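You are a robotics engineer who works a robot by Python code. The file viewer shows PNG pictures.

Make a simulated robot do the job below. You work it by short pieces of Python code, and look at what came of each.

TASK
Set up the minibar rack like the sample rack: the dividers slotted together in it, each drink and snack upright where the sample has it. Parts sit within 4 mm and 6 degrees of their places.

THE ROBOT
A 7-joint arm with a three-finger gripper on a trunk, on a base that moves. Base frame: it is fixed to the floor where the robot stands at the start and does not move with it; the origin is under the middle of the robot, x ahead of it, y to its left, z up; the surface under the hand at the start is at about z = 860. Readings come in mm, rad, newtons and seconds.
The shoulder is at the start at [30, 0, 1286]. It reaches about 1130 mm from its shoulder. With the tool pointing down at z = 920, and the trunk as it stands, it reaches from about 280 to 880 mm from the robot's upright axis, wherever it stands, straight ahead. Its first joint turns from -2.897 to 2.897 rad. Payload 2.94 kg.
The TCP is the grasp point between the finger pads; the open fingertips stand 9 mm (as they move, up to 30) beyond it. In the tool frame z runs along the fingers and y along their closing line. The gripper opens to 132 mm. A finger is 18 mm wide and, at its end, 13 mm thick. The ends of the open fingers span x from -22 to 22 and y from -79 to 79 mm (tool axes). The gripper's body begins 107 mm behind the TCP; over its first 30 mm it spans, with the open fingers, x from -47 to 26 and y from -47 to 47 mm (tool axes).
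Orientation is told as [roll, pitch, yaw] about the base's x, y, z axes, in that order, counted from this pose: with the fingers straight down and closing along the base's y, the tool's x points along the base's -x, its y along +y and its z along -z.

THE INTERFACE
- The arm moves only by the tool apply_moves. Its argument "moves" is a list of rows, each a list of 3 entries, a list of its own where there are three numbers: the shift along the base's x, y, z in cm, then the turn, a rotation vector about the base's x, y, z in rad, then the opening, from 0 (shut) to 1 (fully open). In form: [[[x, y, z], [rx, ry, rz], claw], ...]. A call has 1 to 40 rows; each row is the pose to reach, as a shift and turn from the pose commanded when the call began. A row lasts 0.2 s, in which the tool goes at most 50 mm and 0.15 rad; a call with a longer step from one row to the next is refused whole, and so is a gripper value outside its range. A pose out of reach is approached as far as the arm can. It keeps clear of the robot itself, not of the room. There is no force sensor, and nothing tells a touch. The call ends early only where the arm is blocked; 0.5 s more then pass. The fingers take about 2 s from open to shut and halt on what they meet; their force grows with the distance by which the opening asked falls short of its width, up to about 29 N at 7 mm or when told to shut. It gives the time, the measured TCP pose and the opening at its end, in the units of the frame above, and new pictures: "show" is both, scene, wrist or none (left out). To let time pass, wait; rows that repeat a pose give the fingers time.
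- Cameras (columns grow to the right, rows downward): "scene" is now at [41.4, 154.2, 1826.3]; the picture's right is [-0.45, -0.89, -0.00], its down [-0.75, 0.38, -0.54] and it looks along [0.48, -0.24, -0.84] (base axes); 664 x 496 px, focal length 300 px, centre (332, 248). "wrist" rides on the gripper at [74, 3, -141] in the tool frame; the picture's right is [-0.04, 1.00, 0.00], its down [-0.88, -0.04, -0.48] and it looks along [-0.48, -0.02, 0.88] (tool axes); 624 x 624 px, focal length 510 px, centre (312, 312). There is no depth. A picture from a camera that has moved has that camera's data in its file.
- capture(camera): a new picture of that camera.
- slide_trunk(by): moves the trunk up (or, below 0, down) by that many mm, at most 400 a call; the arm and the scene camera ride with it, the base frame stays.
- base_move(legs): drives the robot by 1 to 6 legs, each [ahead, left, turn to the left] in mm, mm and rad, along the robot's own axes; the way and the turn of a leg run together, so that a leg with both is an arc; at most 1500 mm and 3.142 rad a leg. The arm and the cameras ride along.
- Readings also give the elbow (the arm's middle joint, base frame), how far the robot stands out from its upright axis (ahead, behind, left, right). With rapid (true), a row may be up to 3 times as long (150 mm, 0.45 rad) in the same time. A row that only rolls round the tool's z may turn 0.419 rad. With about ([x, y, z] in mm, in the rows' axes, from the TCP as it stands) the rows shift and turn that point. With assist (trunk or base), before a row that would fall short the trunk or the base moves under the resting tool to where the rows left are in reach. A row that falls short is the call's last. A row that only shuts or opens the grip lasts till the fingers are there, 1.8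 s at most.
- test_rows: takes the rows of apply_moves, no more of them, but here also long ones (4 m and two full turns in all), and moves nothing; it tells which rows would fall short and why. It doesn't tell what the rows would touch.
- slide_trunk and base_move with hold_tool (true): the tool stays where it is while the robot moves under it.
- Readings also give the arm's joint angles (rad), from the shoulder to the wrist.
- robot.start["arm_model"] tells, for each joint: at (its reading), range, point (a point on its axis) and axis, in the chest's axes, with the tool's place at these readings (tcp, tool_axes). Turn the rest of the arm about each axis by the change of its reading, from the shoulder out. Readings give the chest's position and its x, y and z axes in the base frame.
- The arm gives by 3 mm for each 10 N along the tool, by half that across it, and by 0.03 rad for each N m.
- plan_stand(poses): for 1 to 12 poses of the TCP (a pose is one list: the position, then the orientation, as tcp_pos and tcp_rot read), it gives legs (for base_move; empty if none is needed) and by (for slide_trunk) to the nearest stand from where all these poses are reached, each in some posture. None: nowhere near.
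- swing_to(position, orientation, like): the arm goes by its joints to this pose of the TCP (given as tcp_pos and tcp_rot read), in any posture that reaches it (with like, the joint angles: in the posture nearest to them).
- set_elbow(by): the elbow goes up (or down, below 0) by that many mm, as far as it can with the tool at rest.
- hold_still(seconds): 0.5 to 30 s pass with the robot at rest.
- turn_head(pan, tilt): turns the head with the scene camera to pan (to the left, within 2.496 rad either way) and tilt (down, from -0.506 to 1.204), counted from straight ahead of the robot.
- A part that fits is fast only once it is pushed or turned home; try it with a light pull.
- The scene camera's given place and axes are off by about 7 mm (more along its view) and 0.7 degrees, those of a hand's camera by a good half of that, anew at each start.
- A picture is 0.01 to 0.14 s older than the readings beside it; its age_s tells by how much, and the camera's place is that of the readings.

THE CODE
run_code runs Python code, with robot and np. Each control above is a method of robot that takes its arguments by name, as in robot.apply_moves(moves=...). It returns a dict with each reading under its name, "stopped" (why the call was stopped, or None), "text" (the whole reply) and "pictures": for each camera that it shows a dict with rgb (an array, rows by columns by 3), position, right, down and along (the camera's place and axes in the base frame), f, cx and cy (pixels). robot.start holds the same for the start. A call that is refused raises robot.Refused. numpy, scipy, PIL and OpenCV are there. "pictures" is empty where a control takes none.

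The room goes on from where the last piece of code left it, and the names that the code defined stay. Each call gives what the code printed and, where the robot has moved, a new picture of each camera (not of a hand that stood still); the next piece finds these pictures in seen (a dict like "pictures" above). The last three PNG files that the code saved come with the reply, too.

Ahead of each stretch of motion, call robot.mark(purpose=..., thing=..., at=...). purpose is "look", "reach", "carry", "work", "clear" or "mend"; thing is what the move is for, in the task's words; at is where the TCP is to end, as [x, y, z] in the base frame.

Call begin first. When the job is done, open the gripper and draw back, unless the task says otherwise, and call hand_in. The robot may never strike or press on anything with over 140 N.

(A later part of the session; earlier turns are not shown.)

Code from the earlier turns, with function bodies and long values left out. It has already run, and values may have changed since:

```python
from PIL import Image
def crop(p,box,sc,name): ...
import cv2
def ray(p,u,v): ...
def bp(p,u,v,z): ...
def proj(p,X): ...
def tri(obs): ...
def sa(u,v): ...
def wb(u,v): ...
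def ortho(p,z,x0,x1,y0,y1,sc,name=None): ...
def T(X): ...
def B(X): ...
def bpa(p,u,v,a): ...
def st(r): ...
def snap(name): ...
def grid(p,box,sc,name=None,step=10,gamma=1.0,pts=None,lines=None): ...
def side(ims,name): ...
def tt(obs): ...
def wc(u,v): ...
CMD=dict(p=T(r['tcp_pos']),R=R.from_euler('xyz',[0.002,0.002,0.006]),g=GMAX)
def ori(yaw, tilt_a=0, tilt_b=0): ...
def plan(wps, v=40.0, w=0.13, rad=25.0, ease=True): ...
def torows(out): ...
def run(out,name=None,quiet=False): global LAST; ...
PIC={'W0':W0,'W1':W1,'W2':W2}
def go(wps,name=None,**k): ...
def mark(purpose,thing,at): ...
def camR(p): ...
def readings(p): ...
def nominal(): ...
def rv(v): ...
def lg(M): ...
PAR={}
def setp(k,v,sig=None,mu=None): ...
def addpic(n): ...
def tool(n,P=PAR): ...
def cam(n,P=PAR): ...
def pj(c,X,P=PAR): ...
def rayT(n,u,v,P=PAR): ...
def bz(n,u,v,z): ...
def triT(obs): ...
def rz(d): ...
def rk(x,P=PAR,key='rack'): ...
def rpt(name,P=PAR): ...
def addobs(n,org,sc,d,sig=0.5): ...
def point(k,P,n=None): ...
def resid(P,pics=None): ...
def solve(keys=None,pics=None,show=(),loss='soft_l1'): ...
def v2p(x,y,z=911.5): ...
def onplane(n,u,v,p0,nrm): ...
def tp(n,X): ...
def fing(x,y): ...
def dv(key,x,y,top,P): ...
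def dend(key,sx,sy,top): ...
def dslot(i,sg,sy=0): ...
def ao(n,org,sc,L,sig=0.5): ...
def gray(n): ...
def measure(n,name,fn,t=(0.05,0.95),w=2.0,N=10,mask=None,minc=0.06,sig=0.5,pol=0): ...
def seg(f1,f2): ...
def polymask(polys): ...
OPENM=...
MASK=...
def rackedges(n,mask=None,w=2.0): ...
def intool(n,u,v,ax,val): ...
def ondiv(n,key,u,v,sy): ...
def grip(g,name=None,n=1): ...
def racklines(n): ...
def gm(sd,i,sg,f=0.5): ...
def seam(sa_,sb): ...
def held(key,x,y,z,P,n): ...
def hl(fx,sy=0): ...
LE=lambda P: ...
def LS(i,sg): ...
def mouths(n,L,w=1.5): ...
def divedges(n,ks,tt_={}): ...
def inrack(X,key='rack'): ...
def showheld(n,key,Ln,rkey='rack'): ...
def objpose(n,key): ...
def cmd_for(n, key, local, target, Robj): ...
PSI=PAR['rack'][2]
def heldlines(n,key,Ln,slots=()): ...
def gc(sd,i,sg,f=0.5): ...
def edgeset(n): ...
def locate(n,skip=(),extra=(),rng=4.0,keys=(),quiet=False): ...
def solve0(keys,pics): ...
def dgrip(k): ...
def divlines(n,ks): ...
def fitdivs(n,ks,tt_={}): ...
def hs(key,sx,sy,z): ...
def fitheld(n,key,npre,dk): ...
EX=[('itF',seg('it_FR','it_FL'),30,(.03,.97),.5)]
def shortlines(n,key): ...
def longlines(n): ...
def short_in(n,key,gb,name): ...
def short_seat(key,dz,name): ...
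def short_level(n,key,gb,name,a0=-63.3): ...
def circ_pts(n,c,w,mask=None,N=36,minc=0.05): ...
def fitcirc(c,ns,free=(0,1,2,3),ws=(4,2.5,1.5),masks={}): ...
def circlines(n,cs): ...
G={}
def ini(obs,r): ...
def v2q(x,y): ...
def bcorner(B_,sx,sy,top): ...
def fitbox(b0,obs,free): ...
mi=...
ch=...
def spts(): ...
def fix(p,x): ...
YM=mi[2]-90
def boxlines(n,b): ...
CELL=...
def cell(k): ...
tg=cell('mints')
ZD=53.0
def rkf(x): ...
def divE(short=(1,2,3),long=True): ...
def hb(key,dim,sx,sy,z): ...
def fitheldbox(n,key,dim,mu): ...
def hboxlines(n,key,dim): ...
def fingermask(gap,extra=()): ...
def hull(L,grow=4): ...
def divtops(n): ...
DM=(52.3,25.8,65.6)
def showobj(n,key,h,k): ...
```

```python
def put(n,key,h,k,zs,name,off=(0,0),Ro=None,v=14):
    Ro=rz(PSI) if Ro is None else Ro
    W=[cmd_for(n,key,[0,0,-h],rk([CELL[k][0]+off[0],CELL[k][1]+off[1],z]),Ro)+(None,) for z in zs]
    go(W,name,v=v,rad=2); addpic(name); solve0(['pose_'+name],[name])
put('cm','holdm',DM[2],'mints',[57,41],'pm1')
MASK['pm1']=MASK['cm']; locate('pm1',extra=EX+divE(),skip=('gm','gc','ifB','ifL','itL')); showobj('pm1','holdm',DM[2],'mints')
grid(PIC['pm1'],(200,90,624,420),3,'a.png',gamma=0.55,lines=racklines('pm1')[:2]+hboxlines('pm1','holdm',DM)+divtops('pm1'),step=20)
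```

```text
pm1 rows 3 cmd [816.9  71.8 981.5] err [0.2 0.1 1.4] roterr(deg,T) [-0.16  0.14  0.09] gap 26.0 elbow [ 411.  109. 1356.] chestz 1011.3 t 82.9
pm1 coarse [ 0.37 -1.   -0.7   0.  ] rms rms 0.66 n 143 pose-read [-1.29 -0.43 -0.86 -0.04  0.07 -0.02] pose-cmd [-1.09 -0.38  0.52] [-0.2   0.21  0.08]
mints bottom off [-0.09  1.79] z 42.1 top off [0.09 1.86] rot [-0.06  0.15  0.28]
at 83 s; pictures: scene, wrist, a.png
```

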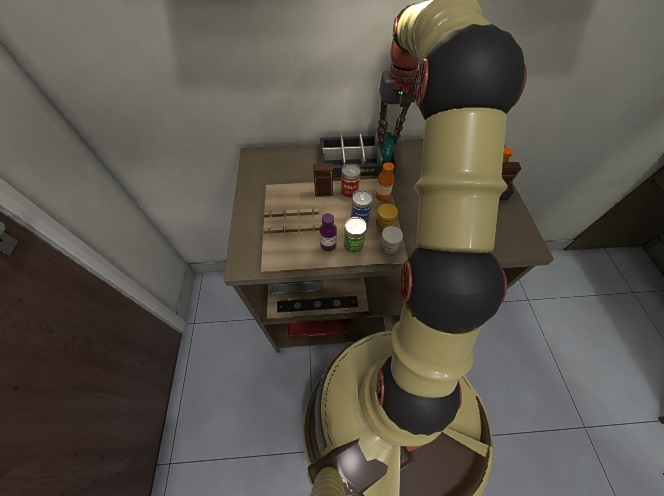

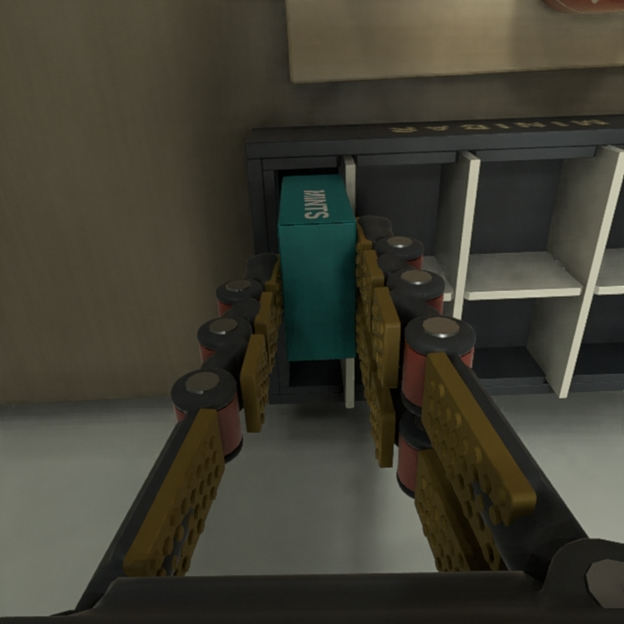

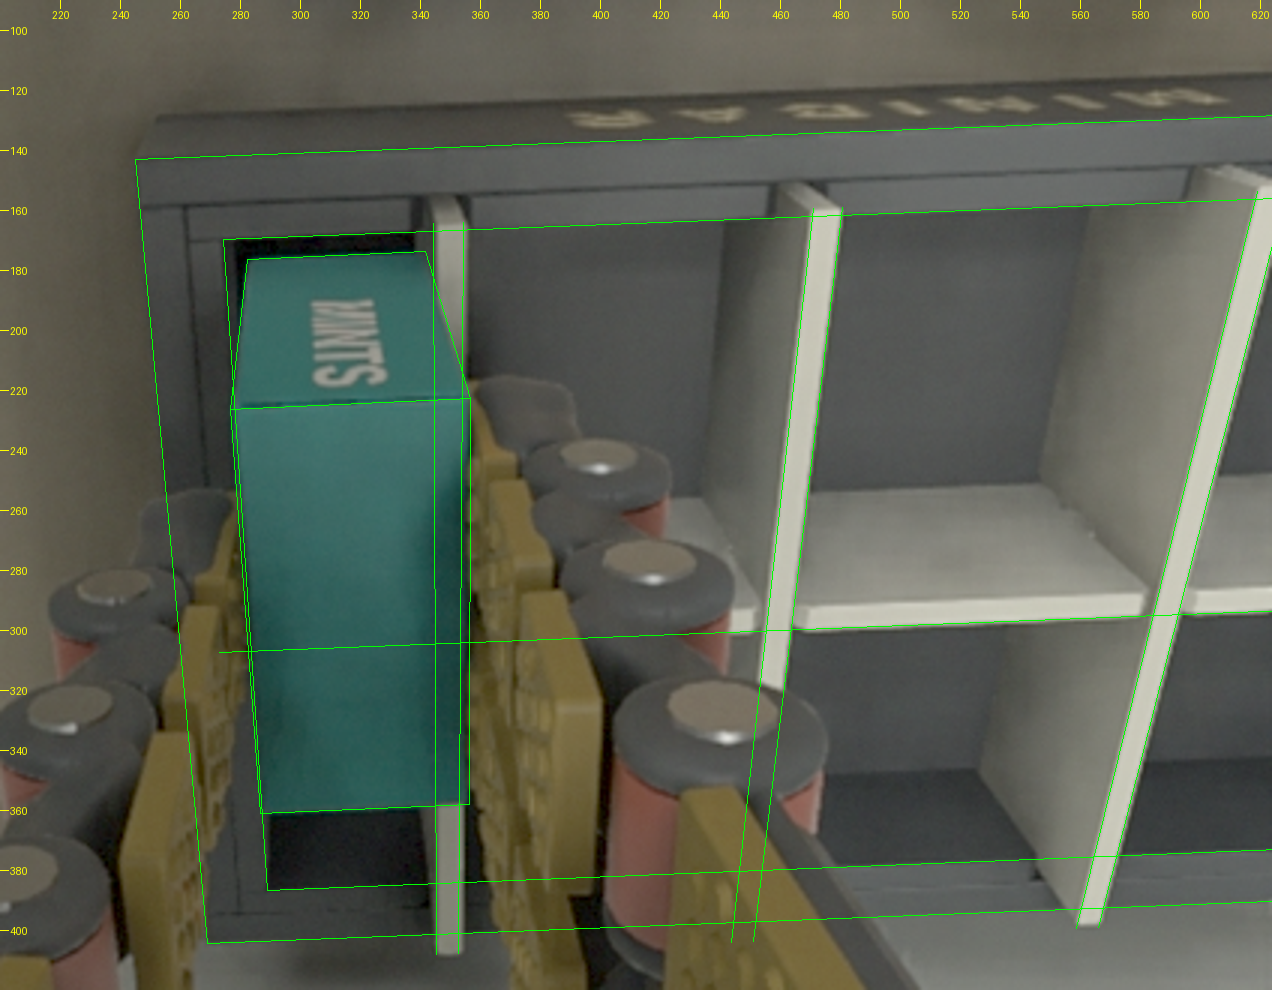

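```python
put('pm1','holdm',DM[2],'mints',[36,6.8],'pm2',off=(0,0.2))
MASK['pm2']=MASK['cm']; locate('pm2',extra=EX+divE(),skip=('gm','gc','ifB','ifL','itL')); showobj('pm2','holdm',DM[2],'mints')
grid(PIC['pm2'],(200,90,624,470),3,'a.png',gamma=0.55,lines=racklines('pm2')[:2]+hboxlines('pm2','holdm',DM)+divtops('pm2'),step=20)
```

```text
pm2 rows 4 cmd [816.7  70.1 946.2] err [-2.2  0.1  1.9] roterr(deg,T) [-0.22 -0.22 -0.15] gap 26.0 elbow [ 414.  109. 1350.] chestz 1011.3 t 84.0
pm2 coarse [ 0.36 -1.   -0.4  -0.75] rms rms 0.68 n 126 pose-read [ 0.04  0.05 -0.78  0.    0.15 -0.01] pose-cmd [-2.2   0.16  1.13] [-0.22 -0.07 -0.16]
mints bottom off [-0.73  0.7 ] z 7.4 top off [-1.05  0.73] rot [-0.03 -0.28 -0.23]
at 84 s; pictures: scene, wrist, a.png
```

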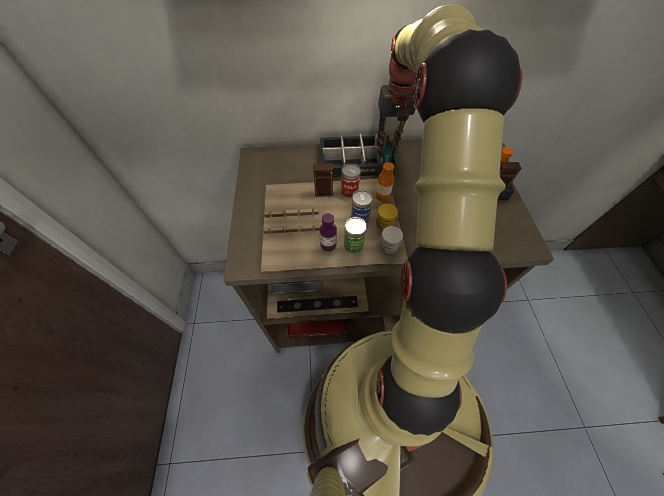

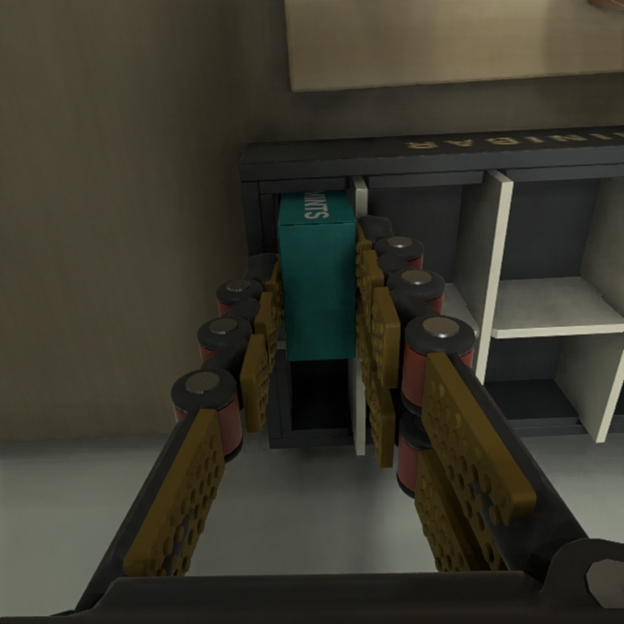

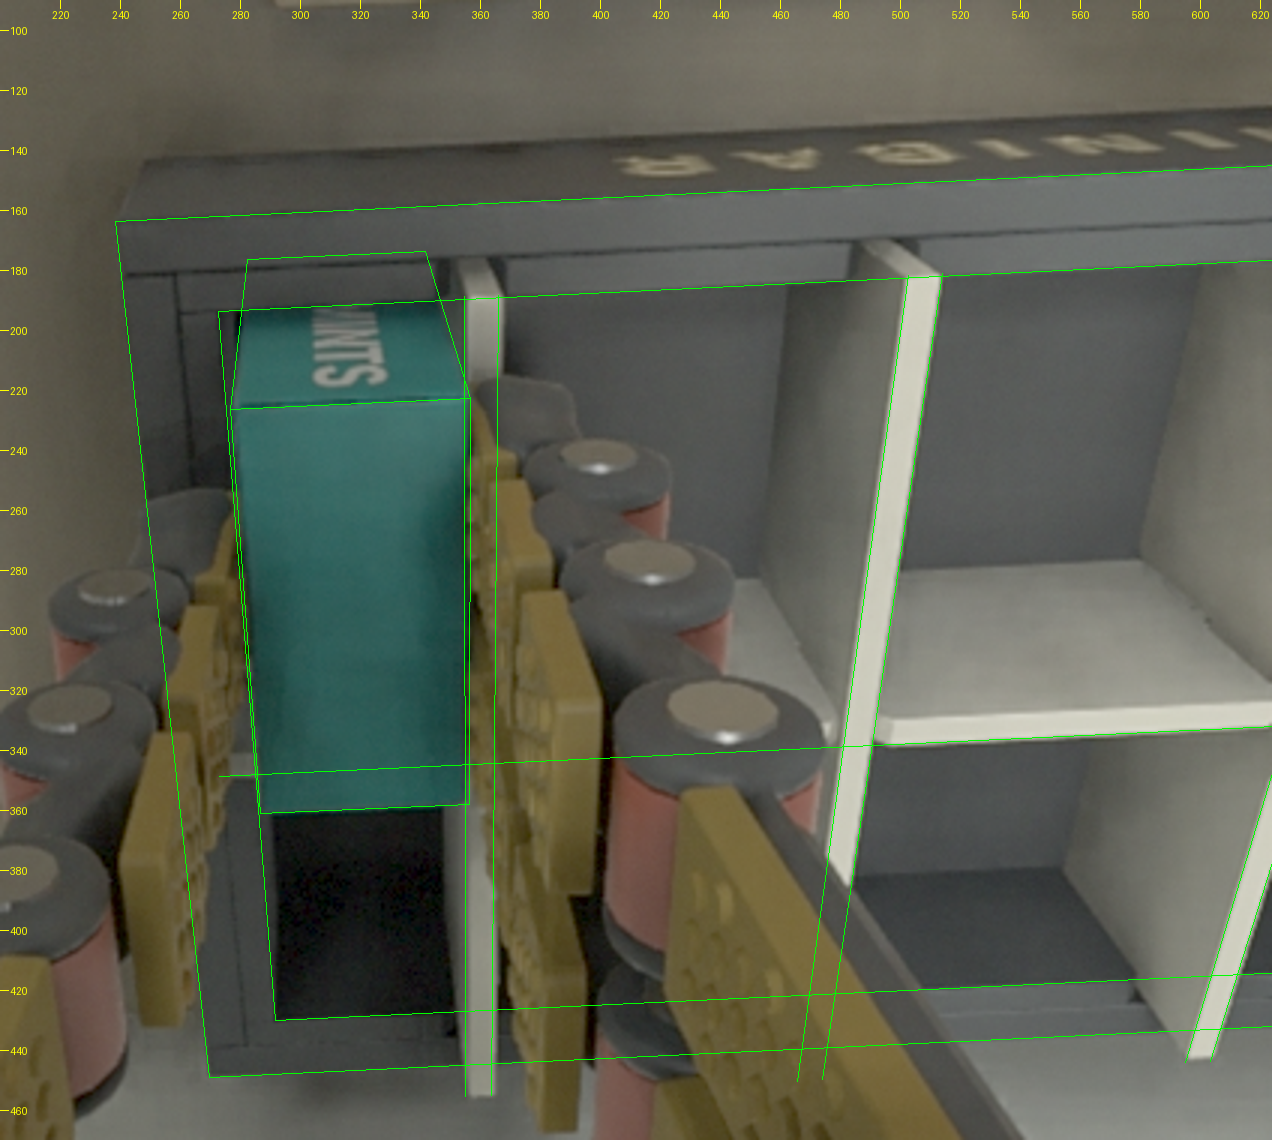

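```python
mark('clear','mints',[817,70,1000])
grip(40)
YC=ch[2]-90
mark('reach','chocolate',[ch[0],ch[1],977])
go([([816.7,70.1,1012],ori(PSI),None),([765,215,1036],-60,44),([ch[0]+0.5,ch[1]-1,1020],YC,44)],'hc',rad=40)
addpic('hc'); solve0(['pose_hc'],['hc'])
grid(PIC['hc'],(160,100,480,450),3.2,'a.png',gamma=0.7,lines=boxlines('hc',ch),step=20)
print(tool('hc')[0])
```

```text
rows 1 cmd [816.7  70.1 946.2] err [-1.   0.6  1.5] roterr(deg,T) [-0.22 -0.1  -0.15] gap 39.6 elbow [ 418.  109. 1351.] chestz 1011.3 t 85.0
hc rows 15 cmd [ 706.5  267.  1020. ] err [ 1.  -1.  -0.4] roterr(deg,T) [-0.23  0.06  0.2 ] gap 43.3 elbow [ 310.  177. 1409.] chestz 1012.2 t 89.1
[ 707.674  266.384 1020.155]
at 89 s; pictures: scene, wrist, a.png
```

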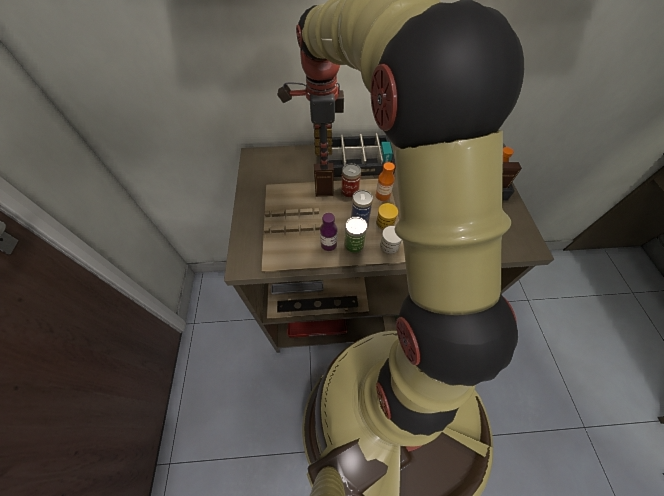

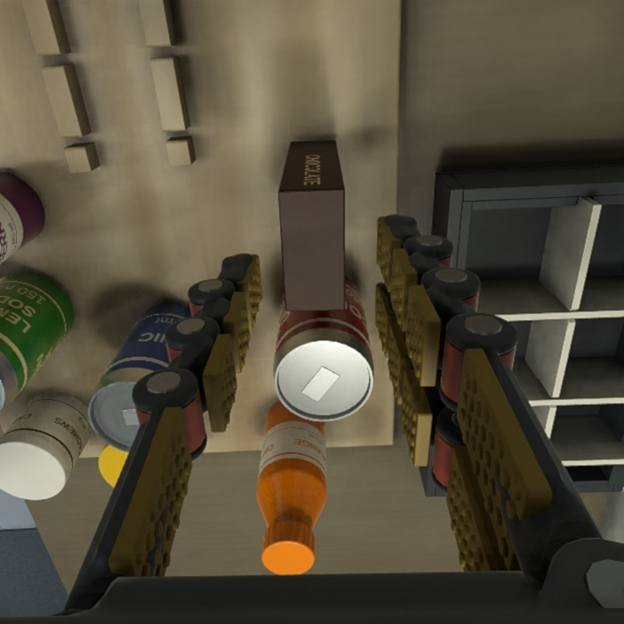

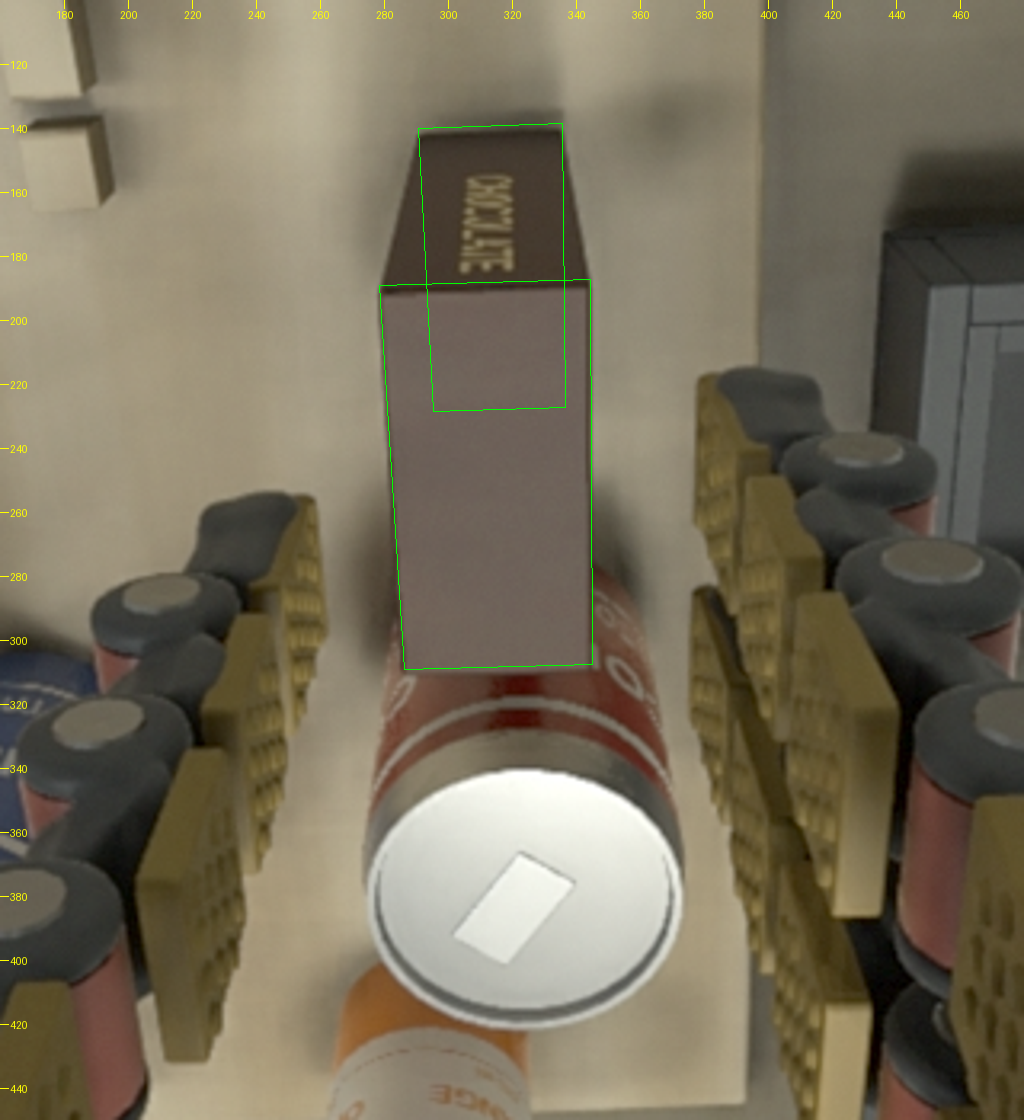

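```python
go([([705.3,266.8,976.5],YC,38)],'gca',v=25)
grip(20,'gcb')
tg=cell('choc'); print(tg)
mark('carry','chocolate',[tg[0],tg[1],978])
go([([705.3,267,1037],YC+6,None),([800,255,1038],-55,None),([tg[0]+1,135,1037],-8,None),([tg[0]+1,tg[1],1034],PSI,None)],'cc',rad=40)
addpic('cc'); solve0(['pose_cc'],['cc'])
DC=(52.1,25.7,104.5)
fitheldbox('cc','holdc',DC,[0,0,6,1,0,0])
def obst(n,items):
    # picture regions that placed goods cover
    out=[]
    for k in items:
        a,b=CELL[k]; ha,hb_,h={'mints':(26.5,13.5,73.5),'choc':(26.5,13.5,112),'yellow':(26,26,63),'white':(26,26,63),'cola':(27,27,94),'green':(27,27,94),'orange':(22,22,125),'purple':(22,22,125)}[k]
        out.append(hull([pj(cam(n),np.array([rk([a+sx*ha,b+sy*hb_,z]) for sx in(-1,1) for sy in(-1,1) for z in(38,h)]))]))
    return out
SK=('gm','gc','if')
MASK['cc']=fingermask(26,[hull(hboxlines('cc','holdc',DC))]+obst('cc',['mints']))
locate('cc',extra=EX+divE(),skip=SK); showobj('cc','holdc',DC[2],'choc')
grid(PIC['cc'],(200,0,624,400),3,'a.png',gamma=0.55,lines=racklines('cc')[:2]+hboxlines('cc','holdc',DC)+divtops('cc'),step=20)
```

```text
gca rows 3 cmd [705.3 266.8 976.5] err [-1.2  1.3  2.1] roterr(deg,T) [-0.34  0.18  0.2 ] gap 37.9 elbow [ 327.  185. 1407.] chestz 1015.9 t 90.5
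gcb rows 1 cmd [705.3 266.8 976.5] err [-0.9  0.3  0.9] roterr(deg,T) [0.06 0.29 0.14] gap 26.2 elbow [ 327.  183. 1406.] chestz 1015.9 t 92.4
[877.559  70.003 860.591]
cc rows 15 cmd [ 878.6   70.  1034. ] err [-1.5 -0.3  0.9] roterr(deg,T) [-0.11  0.17  0.09] gap 26.2 elbow [ 459.  108. 1326.] chestz 1016.1 t 96.4
holdc rms 0.75 n 124 [ 0.03 -0.27  6.04 -1.26  0.38  0.21]
cc coarse [ 0.38  0.2  -1.   -0.75] rms rms 0.71 n 201 pose-read [ 0.43  0.59 -0.5  -0.09 -0.03  0.01] pose-cmd [-1.09  0.3   0.4 ] [-0.2   0.14  0.09]
choc bottom off [-1.09  1.94] z 63.3 top off [-0.13  0.01] rot [ 1.06  0.53 -0.12]
at 96 s; pictures: scene, wrist, a.png
```

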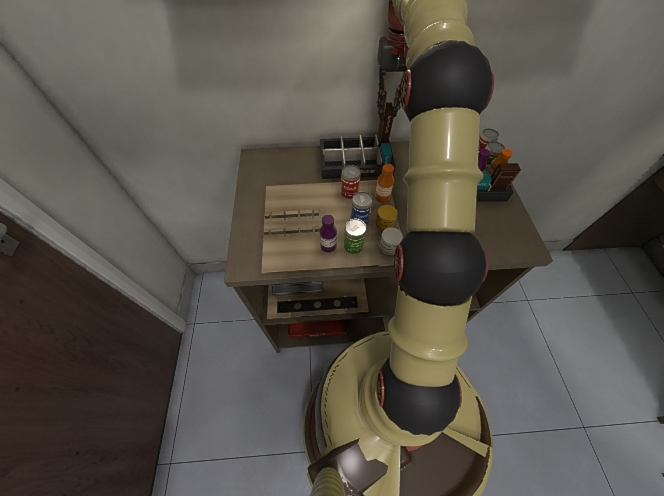

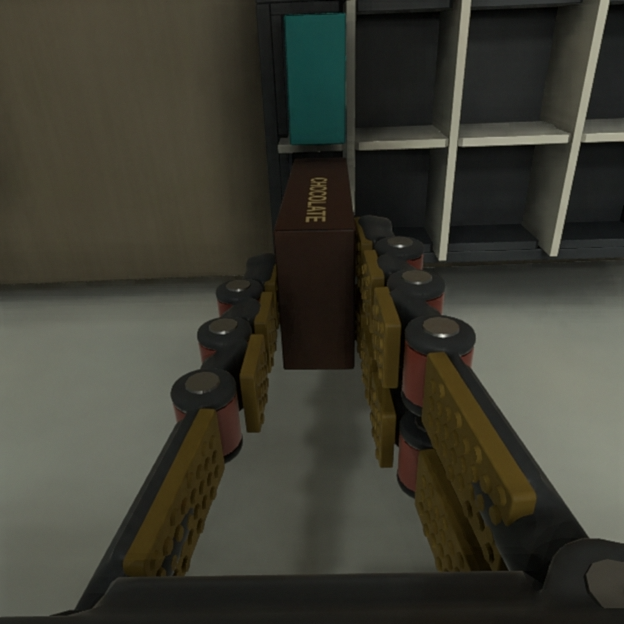

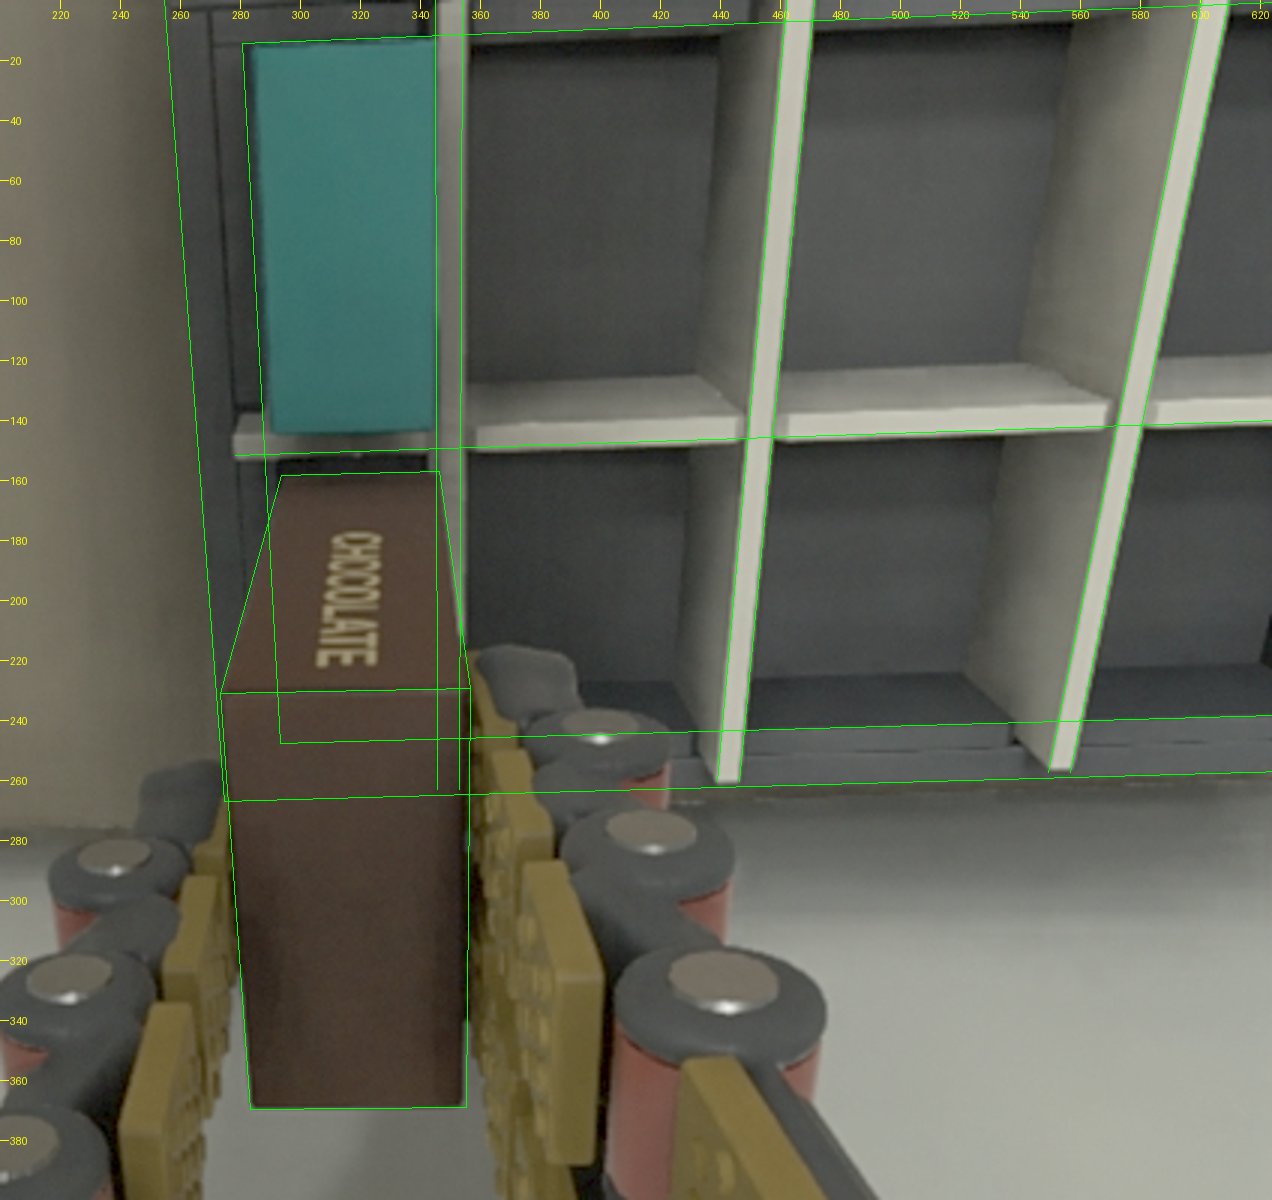

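```python
def check(n,key,h,k,mask):
    MASK[n]=mask; locate(n,extra=EX+divE(),skip=SK); showobj(n,key,h,k)
    b=inrack(held(key,0,0,-h,PAR,n)); return b[:2]-CELL[k],b[2]
put('cc','holdc',DC[2],'choc',[57,41],'pc1',off=(0.4,-0.5))
hm_=[hull(hboxlines('cc','holdc',DC))]
off,z=check('pc1','holdc',DC[2],'choc',fingermask(26,hm_+obst('pc1',['mints'])))
last='pc1'
if z<44 and np.abs(off).max()<2.5:
    put('pc1','holdc',DC[2],'choc',[36,6.8],'pc2'); last='pc2'
    off,z=check('pc2','holdc',DC[2],'choc',fingermask(26,hm_+obst('pc2',['mints'])))
grid(PIC[last],(200,0,624,400),3,'a.png',gamma=0.55,lines=racklines(last)[:2]+hboxlines(last,'holdc',DC)+divtops(last),step=20)
```

```text
pc1 rows 3 cmd [ 879.    69.6 1011.7] err [-0.1 -0.4  1. ] roterr(deg,T) [ 0.14 -0.05  0.08] gap 26.2 elbow [ 457.  115. 1324.] chestz 1016.1 t 97.5
pc1 coarse [ 0.39 -0.7  -0.7   0.  ] rms rms 0.67 n 141 pose-read [-1.22  0.06 -0.41 -0.05 -0.06 -0.1 ] pose-cmd [-1.37 -0.37  0.56] [ 0.09 -0.11 -0.02]
choc bottom off [ 0.6 -0.6] z 41.2 top off [ 0.15 -1.14] rot [ 0.29 -0.25 -0.11]
pc2 rows 4 cmd [878.9  70.8 977.4] err [0.7 0.5 1.6] roterr(deg,T) [ 0.09 -0.13 -0.31] gap 26.2 elbow [ 461.  113. 1319.] chestz 1016.1 t 98.7
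pc2 coarse [ 0.35 -0.7  -0.4   0.  ] rms rms 0.65 n 122 pose-read [-1.46 -0.31 -0.34 -0.06 -0.09  0.07] pose-cmd [-0.75  0.24  1.3 ] [ 0.03 -0.21 -0.24]
choc bottom off [0.82 0.5 ] z 7.5 top off [0.63 0.6 ] rot [-0.05 -0.11 -0.23]
at 99 s; pictures: scene, wrist, a.png
```

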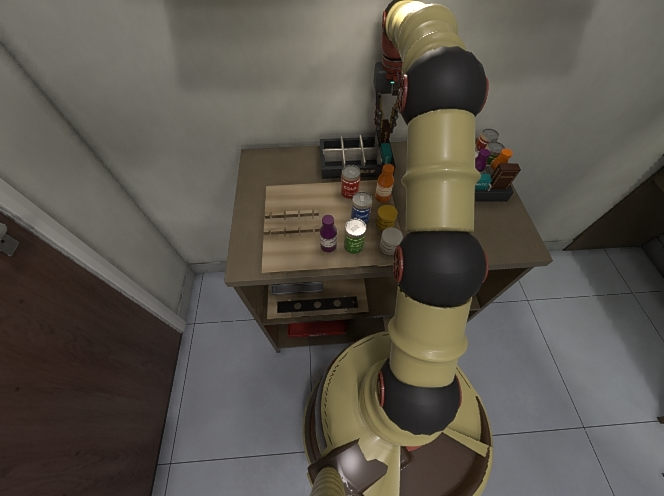

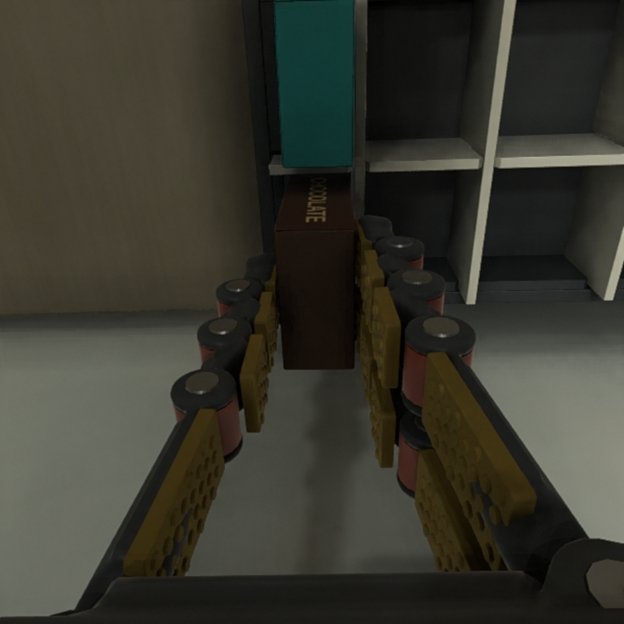

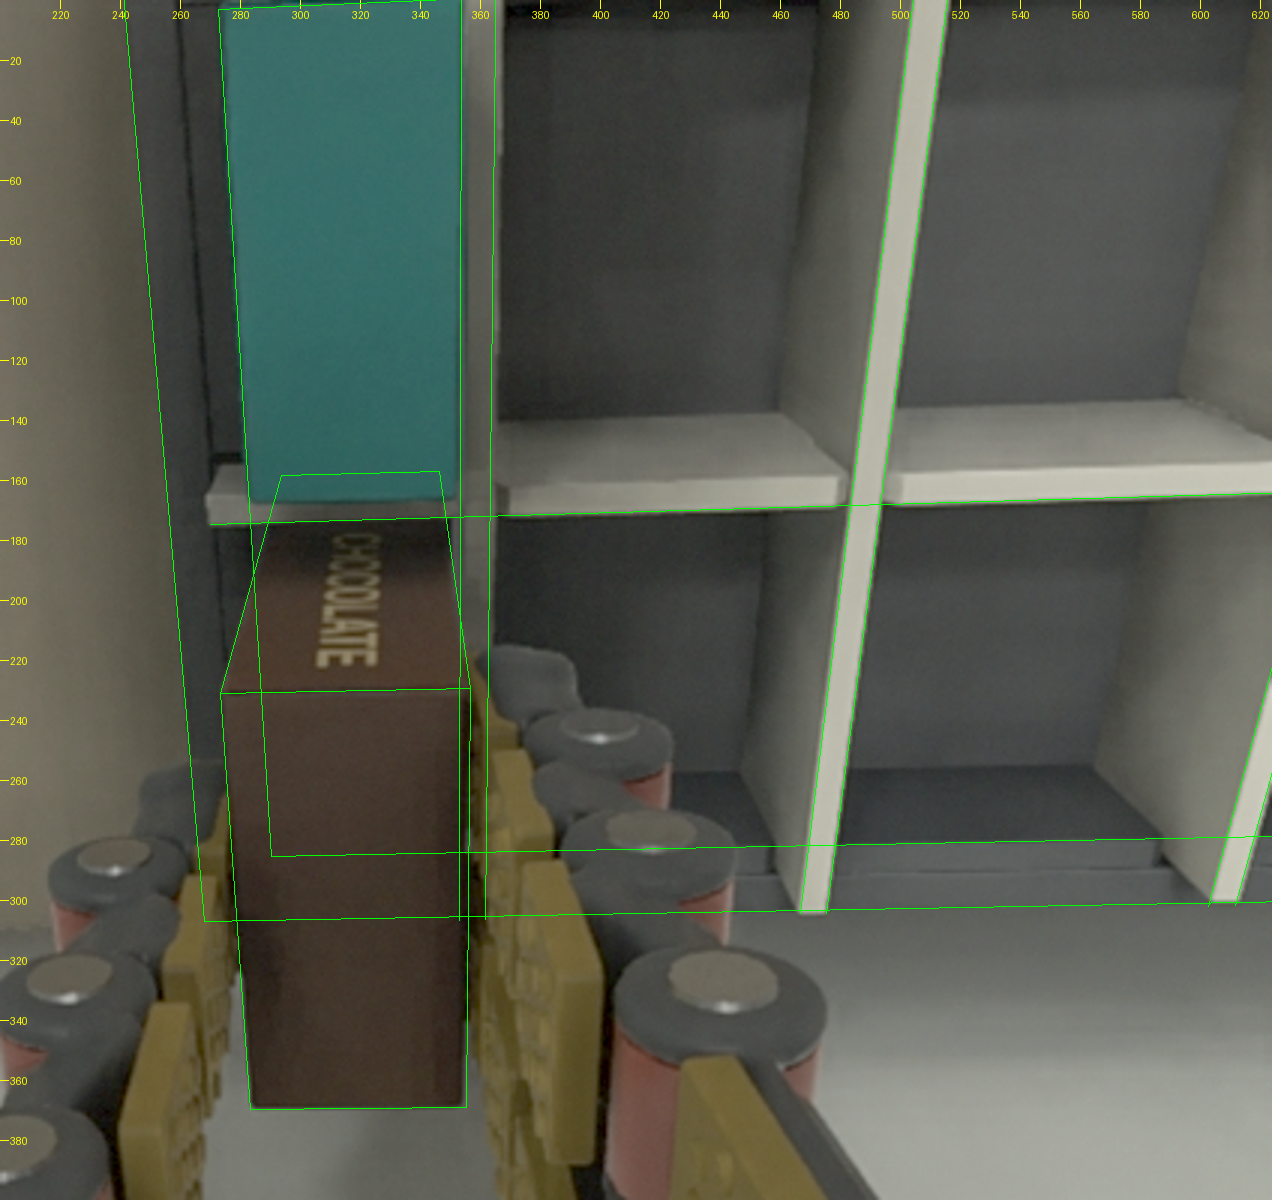

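```python
mark('clear','chocolate',[879,71,1030])
grip(40)
w_=G['white'][0]
mark('reach','white snack tub',[w_[0],w_[1],943])
go([([879,71,1040],None,None),([700,150,1050],0,56),([w_[0]+12,w_[1]+2,1040],0,68),([w_[0]+1,w_[1],983],0,68)],'hw',rad=40)
addpic('hw'); solve0(['pose_hw'],['hw'])
c,e,k=fitcirc(w_,['hw'],free=(0,1),ws=(8,4,2)); print('white',np.round(c,1),e,k,'tool',np.round(tool('hw')[0],1))
grid(PIC['hw'],(150,130,624,480),3,'a.png',gamma=0.8,lines=circlines('hw',[c,G['yellow'][0]]),step=20)
```

```text
rows 1 cmd [878.9  70.8 977.4] err [-0.5  0.1  0.8] roterr(deg,T) [-0.03  0.33 -0.14] gap 40.1 elbow [ 464.  111. 1317.] chestz 1016.1 t 99.7
hw rows 14 cmd [508.9 104.8 983. ] err [-2.7  3.5  1. ] roterr(deg,T) [-0.17 -0.11  0.01] gap 68.4 elbow [ 136.  140. 1443.] chestz 1016.1 t 103.5
white [508.8 105.4 921.9  25.9] 0.09 36 tool [507.3 108.1 984.5]
at 103 s; pictures: scene, wrist, a.png
```

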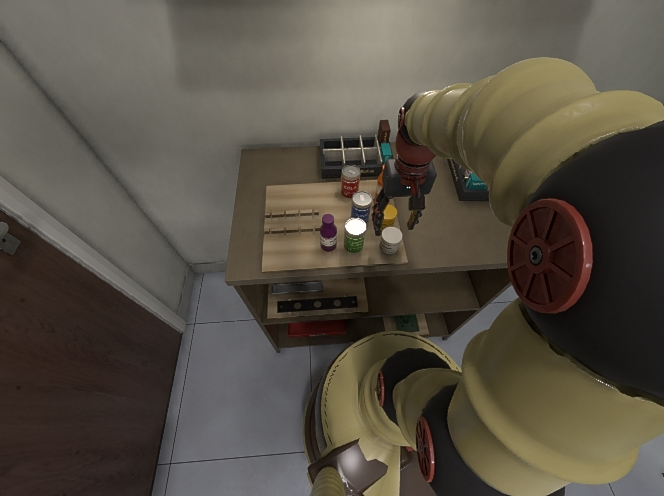

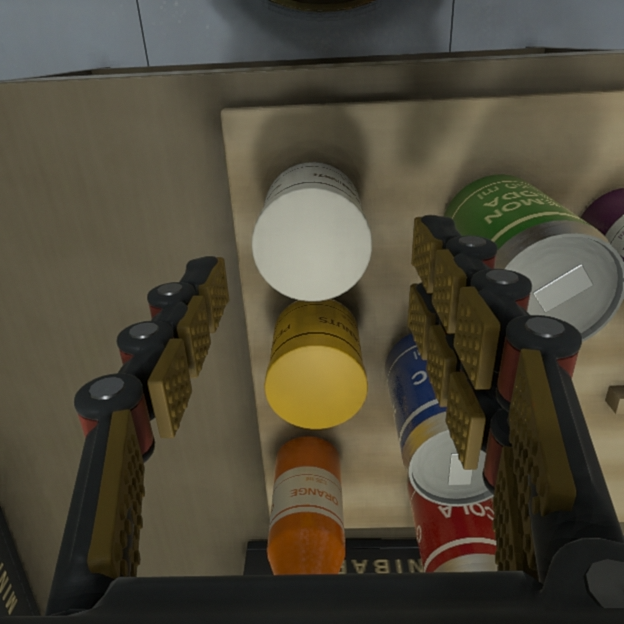

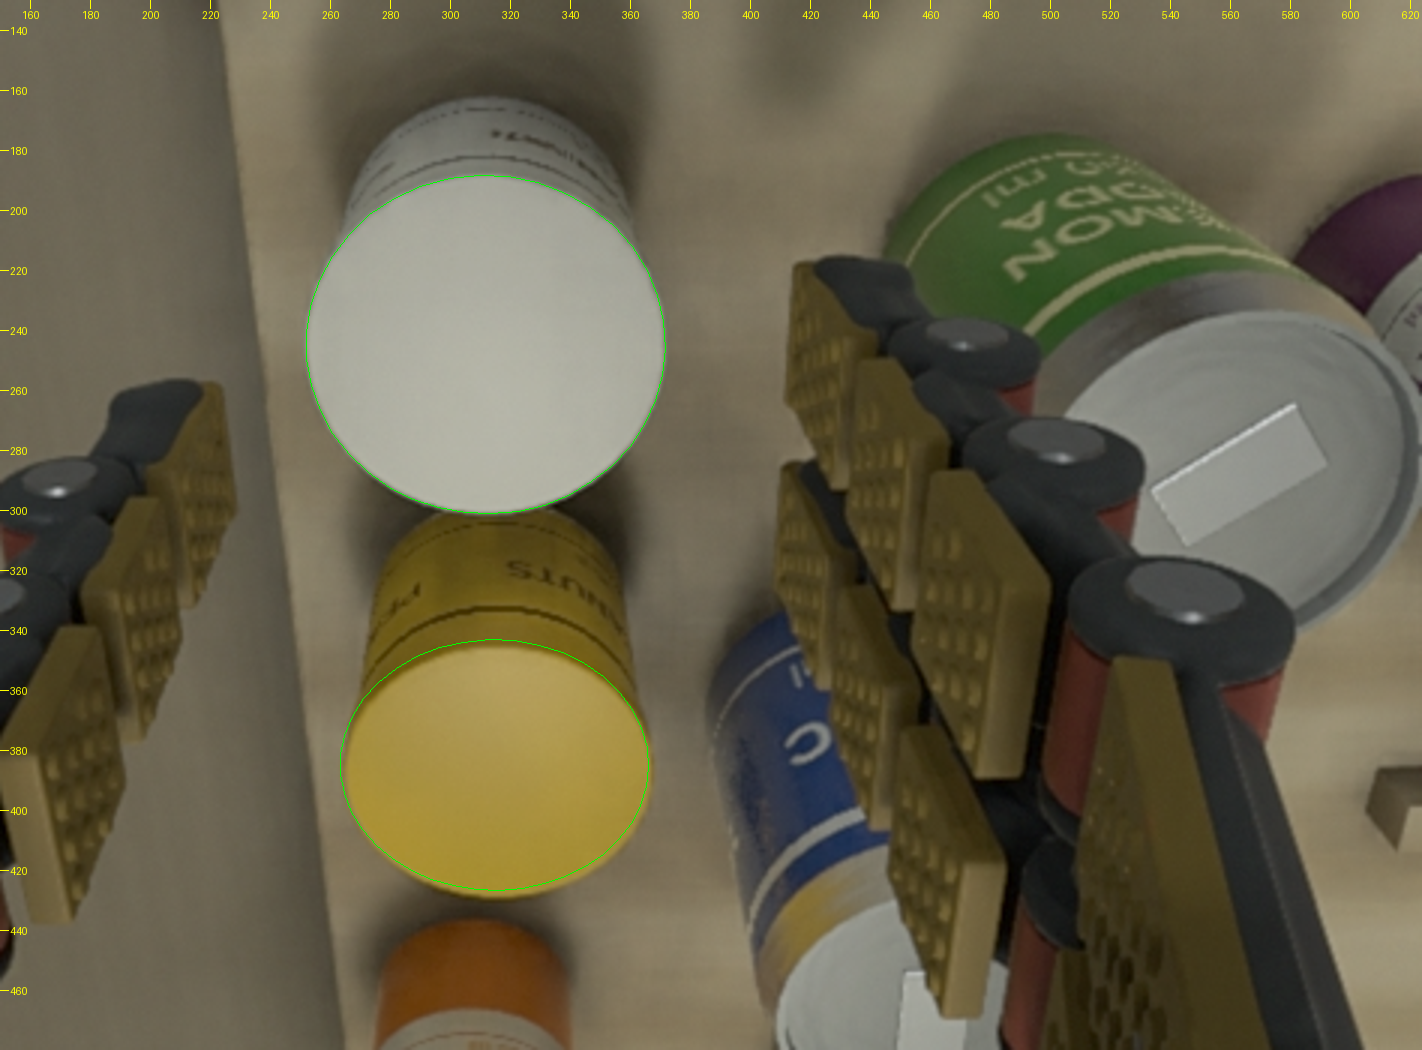

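```python
def hwq(x,y): return (150+x/3,130+y/3)
for x,uv in((9,hwq(220,383)),(-9,hwq(237,515)),(22,hwq(793,263)),(4,hwq(785,400)),(-4,hwq(781,464)),(-22,hwq(774,585))): print(np.round(intool('hw',*uv,0,x),1),end=' ')
tabs=[bz('hw',*hwq(x,y),950) for x,y in((1152,490),(1296,403),(1328,463),(1188,546))]
gc_=np.mean(tabs,0); d_=tabs[1]+tabs[2]-tabs[0]-tabs[3]; print('\ngreen tab',np.round(gc_,1),'angle',np.degrees(np.arctan2(d_[1],d_[0])))
G['green']=fitcirc([gc_[0],gc_[1],951.3,25.5],['hw','h1d'],free=(0,1),ws=(6,3,2)); print(G['green'])
G['yellow']=(fitcirc(G['yellow'][0],['hw'],free=(0,1))[0],); print(G['yellow'])
go([([509.8,104.0,942.5],0,64)],'gwa',v=25)
def heldcirc(n,r,c0,ws=(8,4,2),mask=None,freer=False):
    # top circle of a round thing, in the tool frame (from its size in the picture)
    addpic(n); t,Rt=tool(n); c=np.array(list(c0)+[r],float)
    th=np.linspace(0,2*np.pi,48,endpoint=False); U=np.stack([np.cos(th),np.sin(th),0*th],1)
    cw=np.append(t+Rt@c[:3],r)
    cw,e,k=fitcirc(cw,[n],free=(0,1,2),ws=ws,masks={n:mask})
    return cw,Rt.T@(cw[:3]-t),e,k
cw,ct,e,k=heldcirc('gwa',25.8,[0,0,20.5]); print('tub top in tool',np.round(ct,1),e,k)
grid(PIC['gwa'],(180,150,470,400),4,'a.png',gamma=0.8,lines=circlines('gwa',[cw]),step=20)
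```

```text
[  9.  -34.3  28.5] [ -9.  -34.2  28.4] [22.  34.3 27.7] [ 4.  34.7 29.6] [-4.  34.4 28.2] [-22.   34.6  29.3] 
green tab [517.9 202.8 950. ] angle 126.37651061289418
(array([517.013, 202.749, 951.3  ,  25.5  ]), 0.18, 24)
(array([584.313, 104.777, 921.901,  25.707]),)
gwa rows 3 cmd [509.8 104.  942.5] err [-0.9  1.   0.3] roterr(deg,T) [-0.29  0.11  0.01] gap 63.7 elbow [ 159.  138. 1439.] chestz 1016.1 t 105.2
tub top in tool [ 0.  -0.5 21.7] 0.1 36
at 105 s; pictures: scene, wrist, a.png
```

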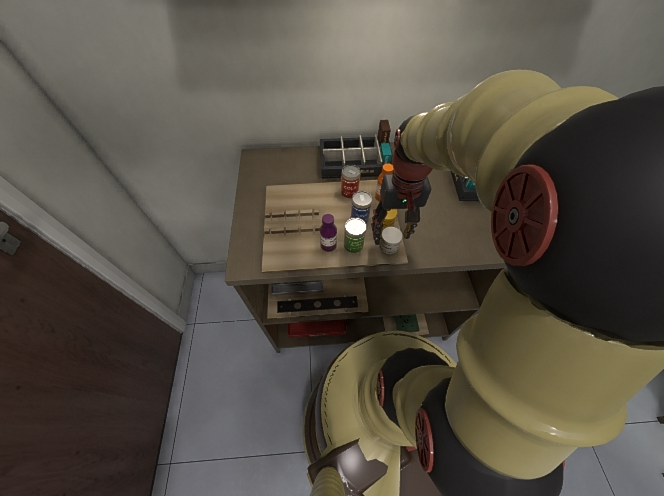

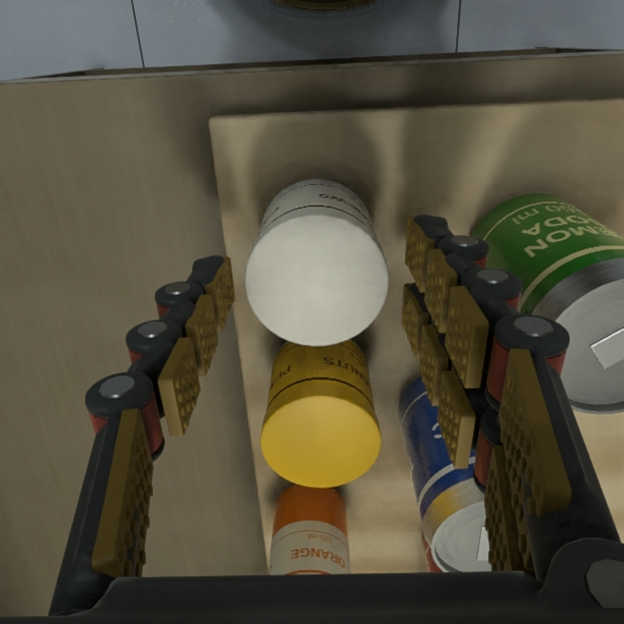

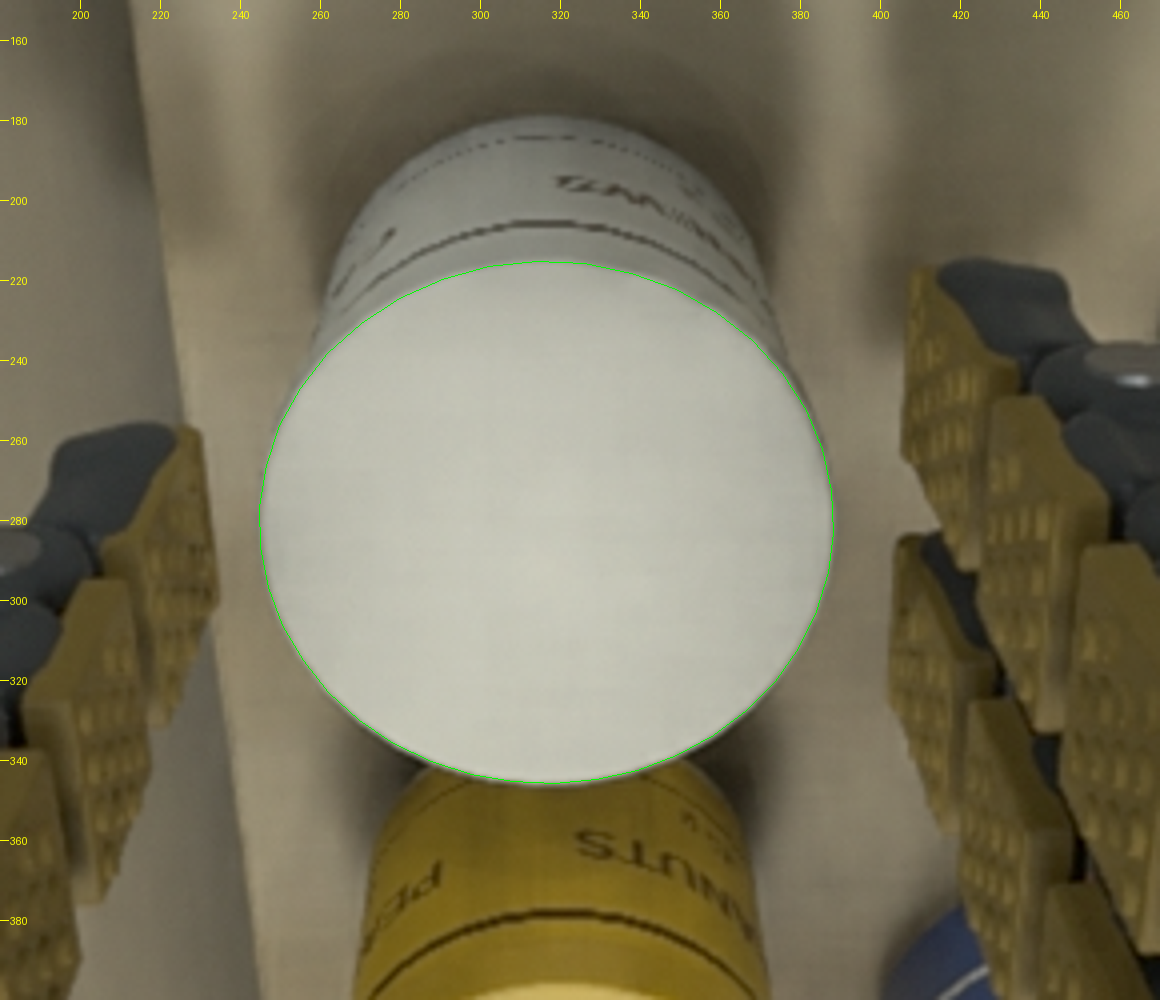

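```python
run([(CMD['p']+[0,0,-1],CMD['R'],64)],quiet=True)
grip(46,'gwb')
tg=cell('white'); print(tg)
mark('carry','white snack tub',[tg[0],tg[1],944])
go([([511,106,1047],None,None),([660,166,1047],None,None),([tg[0]-12,tg[1],1042],PSI,None),([tg[0]+1,tg[1]-0.3,999],PSI,None)],'cw',rad=35)
addpic('cw'); solve0(['pose_cw'],['cw'])
for n in('gwb','cw'):
    cw,ct,e,k=heldcirc(n,25.8,[0,0,20.7]); print(n,'tub top in tool',np.round(ct,1),e,k)
grid(PIC['cw'],(130,90,520,400),3.4,'a.png',gamma=0.7,lines=circlines('cw',[cw,list(cw[:2])+[cw[2]-56,25.8]]),step=20)
```

```text
gwb rows 1 cmd [509.8 104.  941.5] err [-1.8  0.1  1. ] roterr(deg,T) [-0.34  0.11  0.01] gap 51.5 elbow [ 162.  137. 1440.] chestz 1016.1 t 107.2
[817.087 169.825 860.591]
cw rows 13 cmd [818.1 169.5 999. ] err [-0.2 -0.2 -0.7] roterr(deg,T) [-0.29  0.23  0.32] gap 51.5 elbow [ 410.  151. 1363.] chestz 1016.3 t 110.9
gwb tub top in tool [-0.1  0.3 20.6] 0.08 36
cw tub top in tool [ 0.3  0.3 19.9] 0.09 36
at 111 s; pictures: scene, wrist, a.png
```

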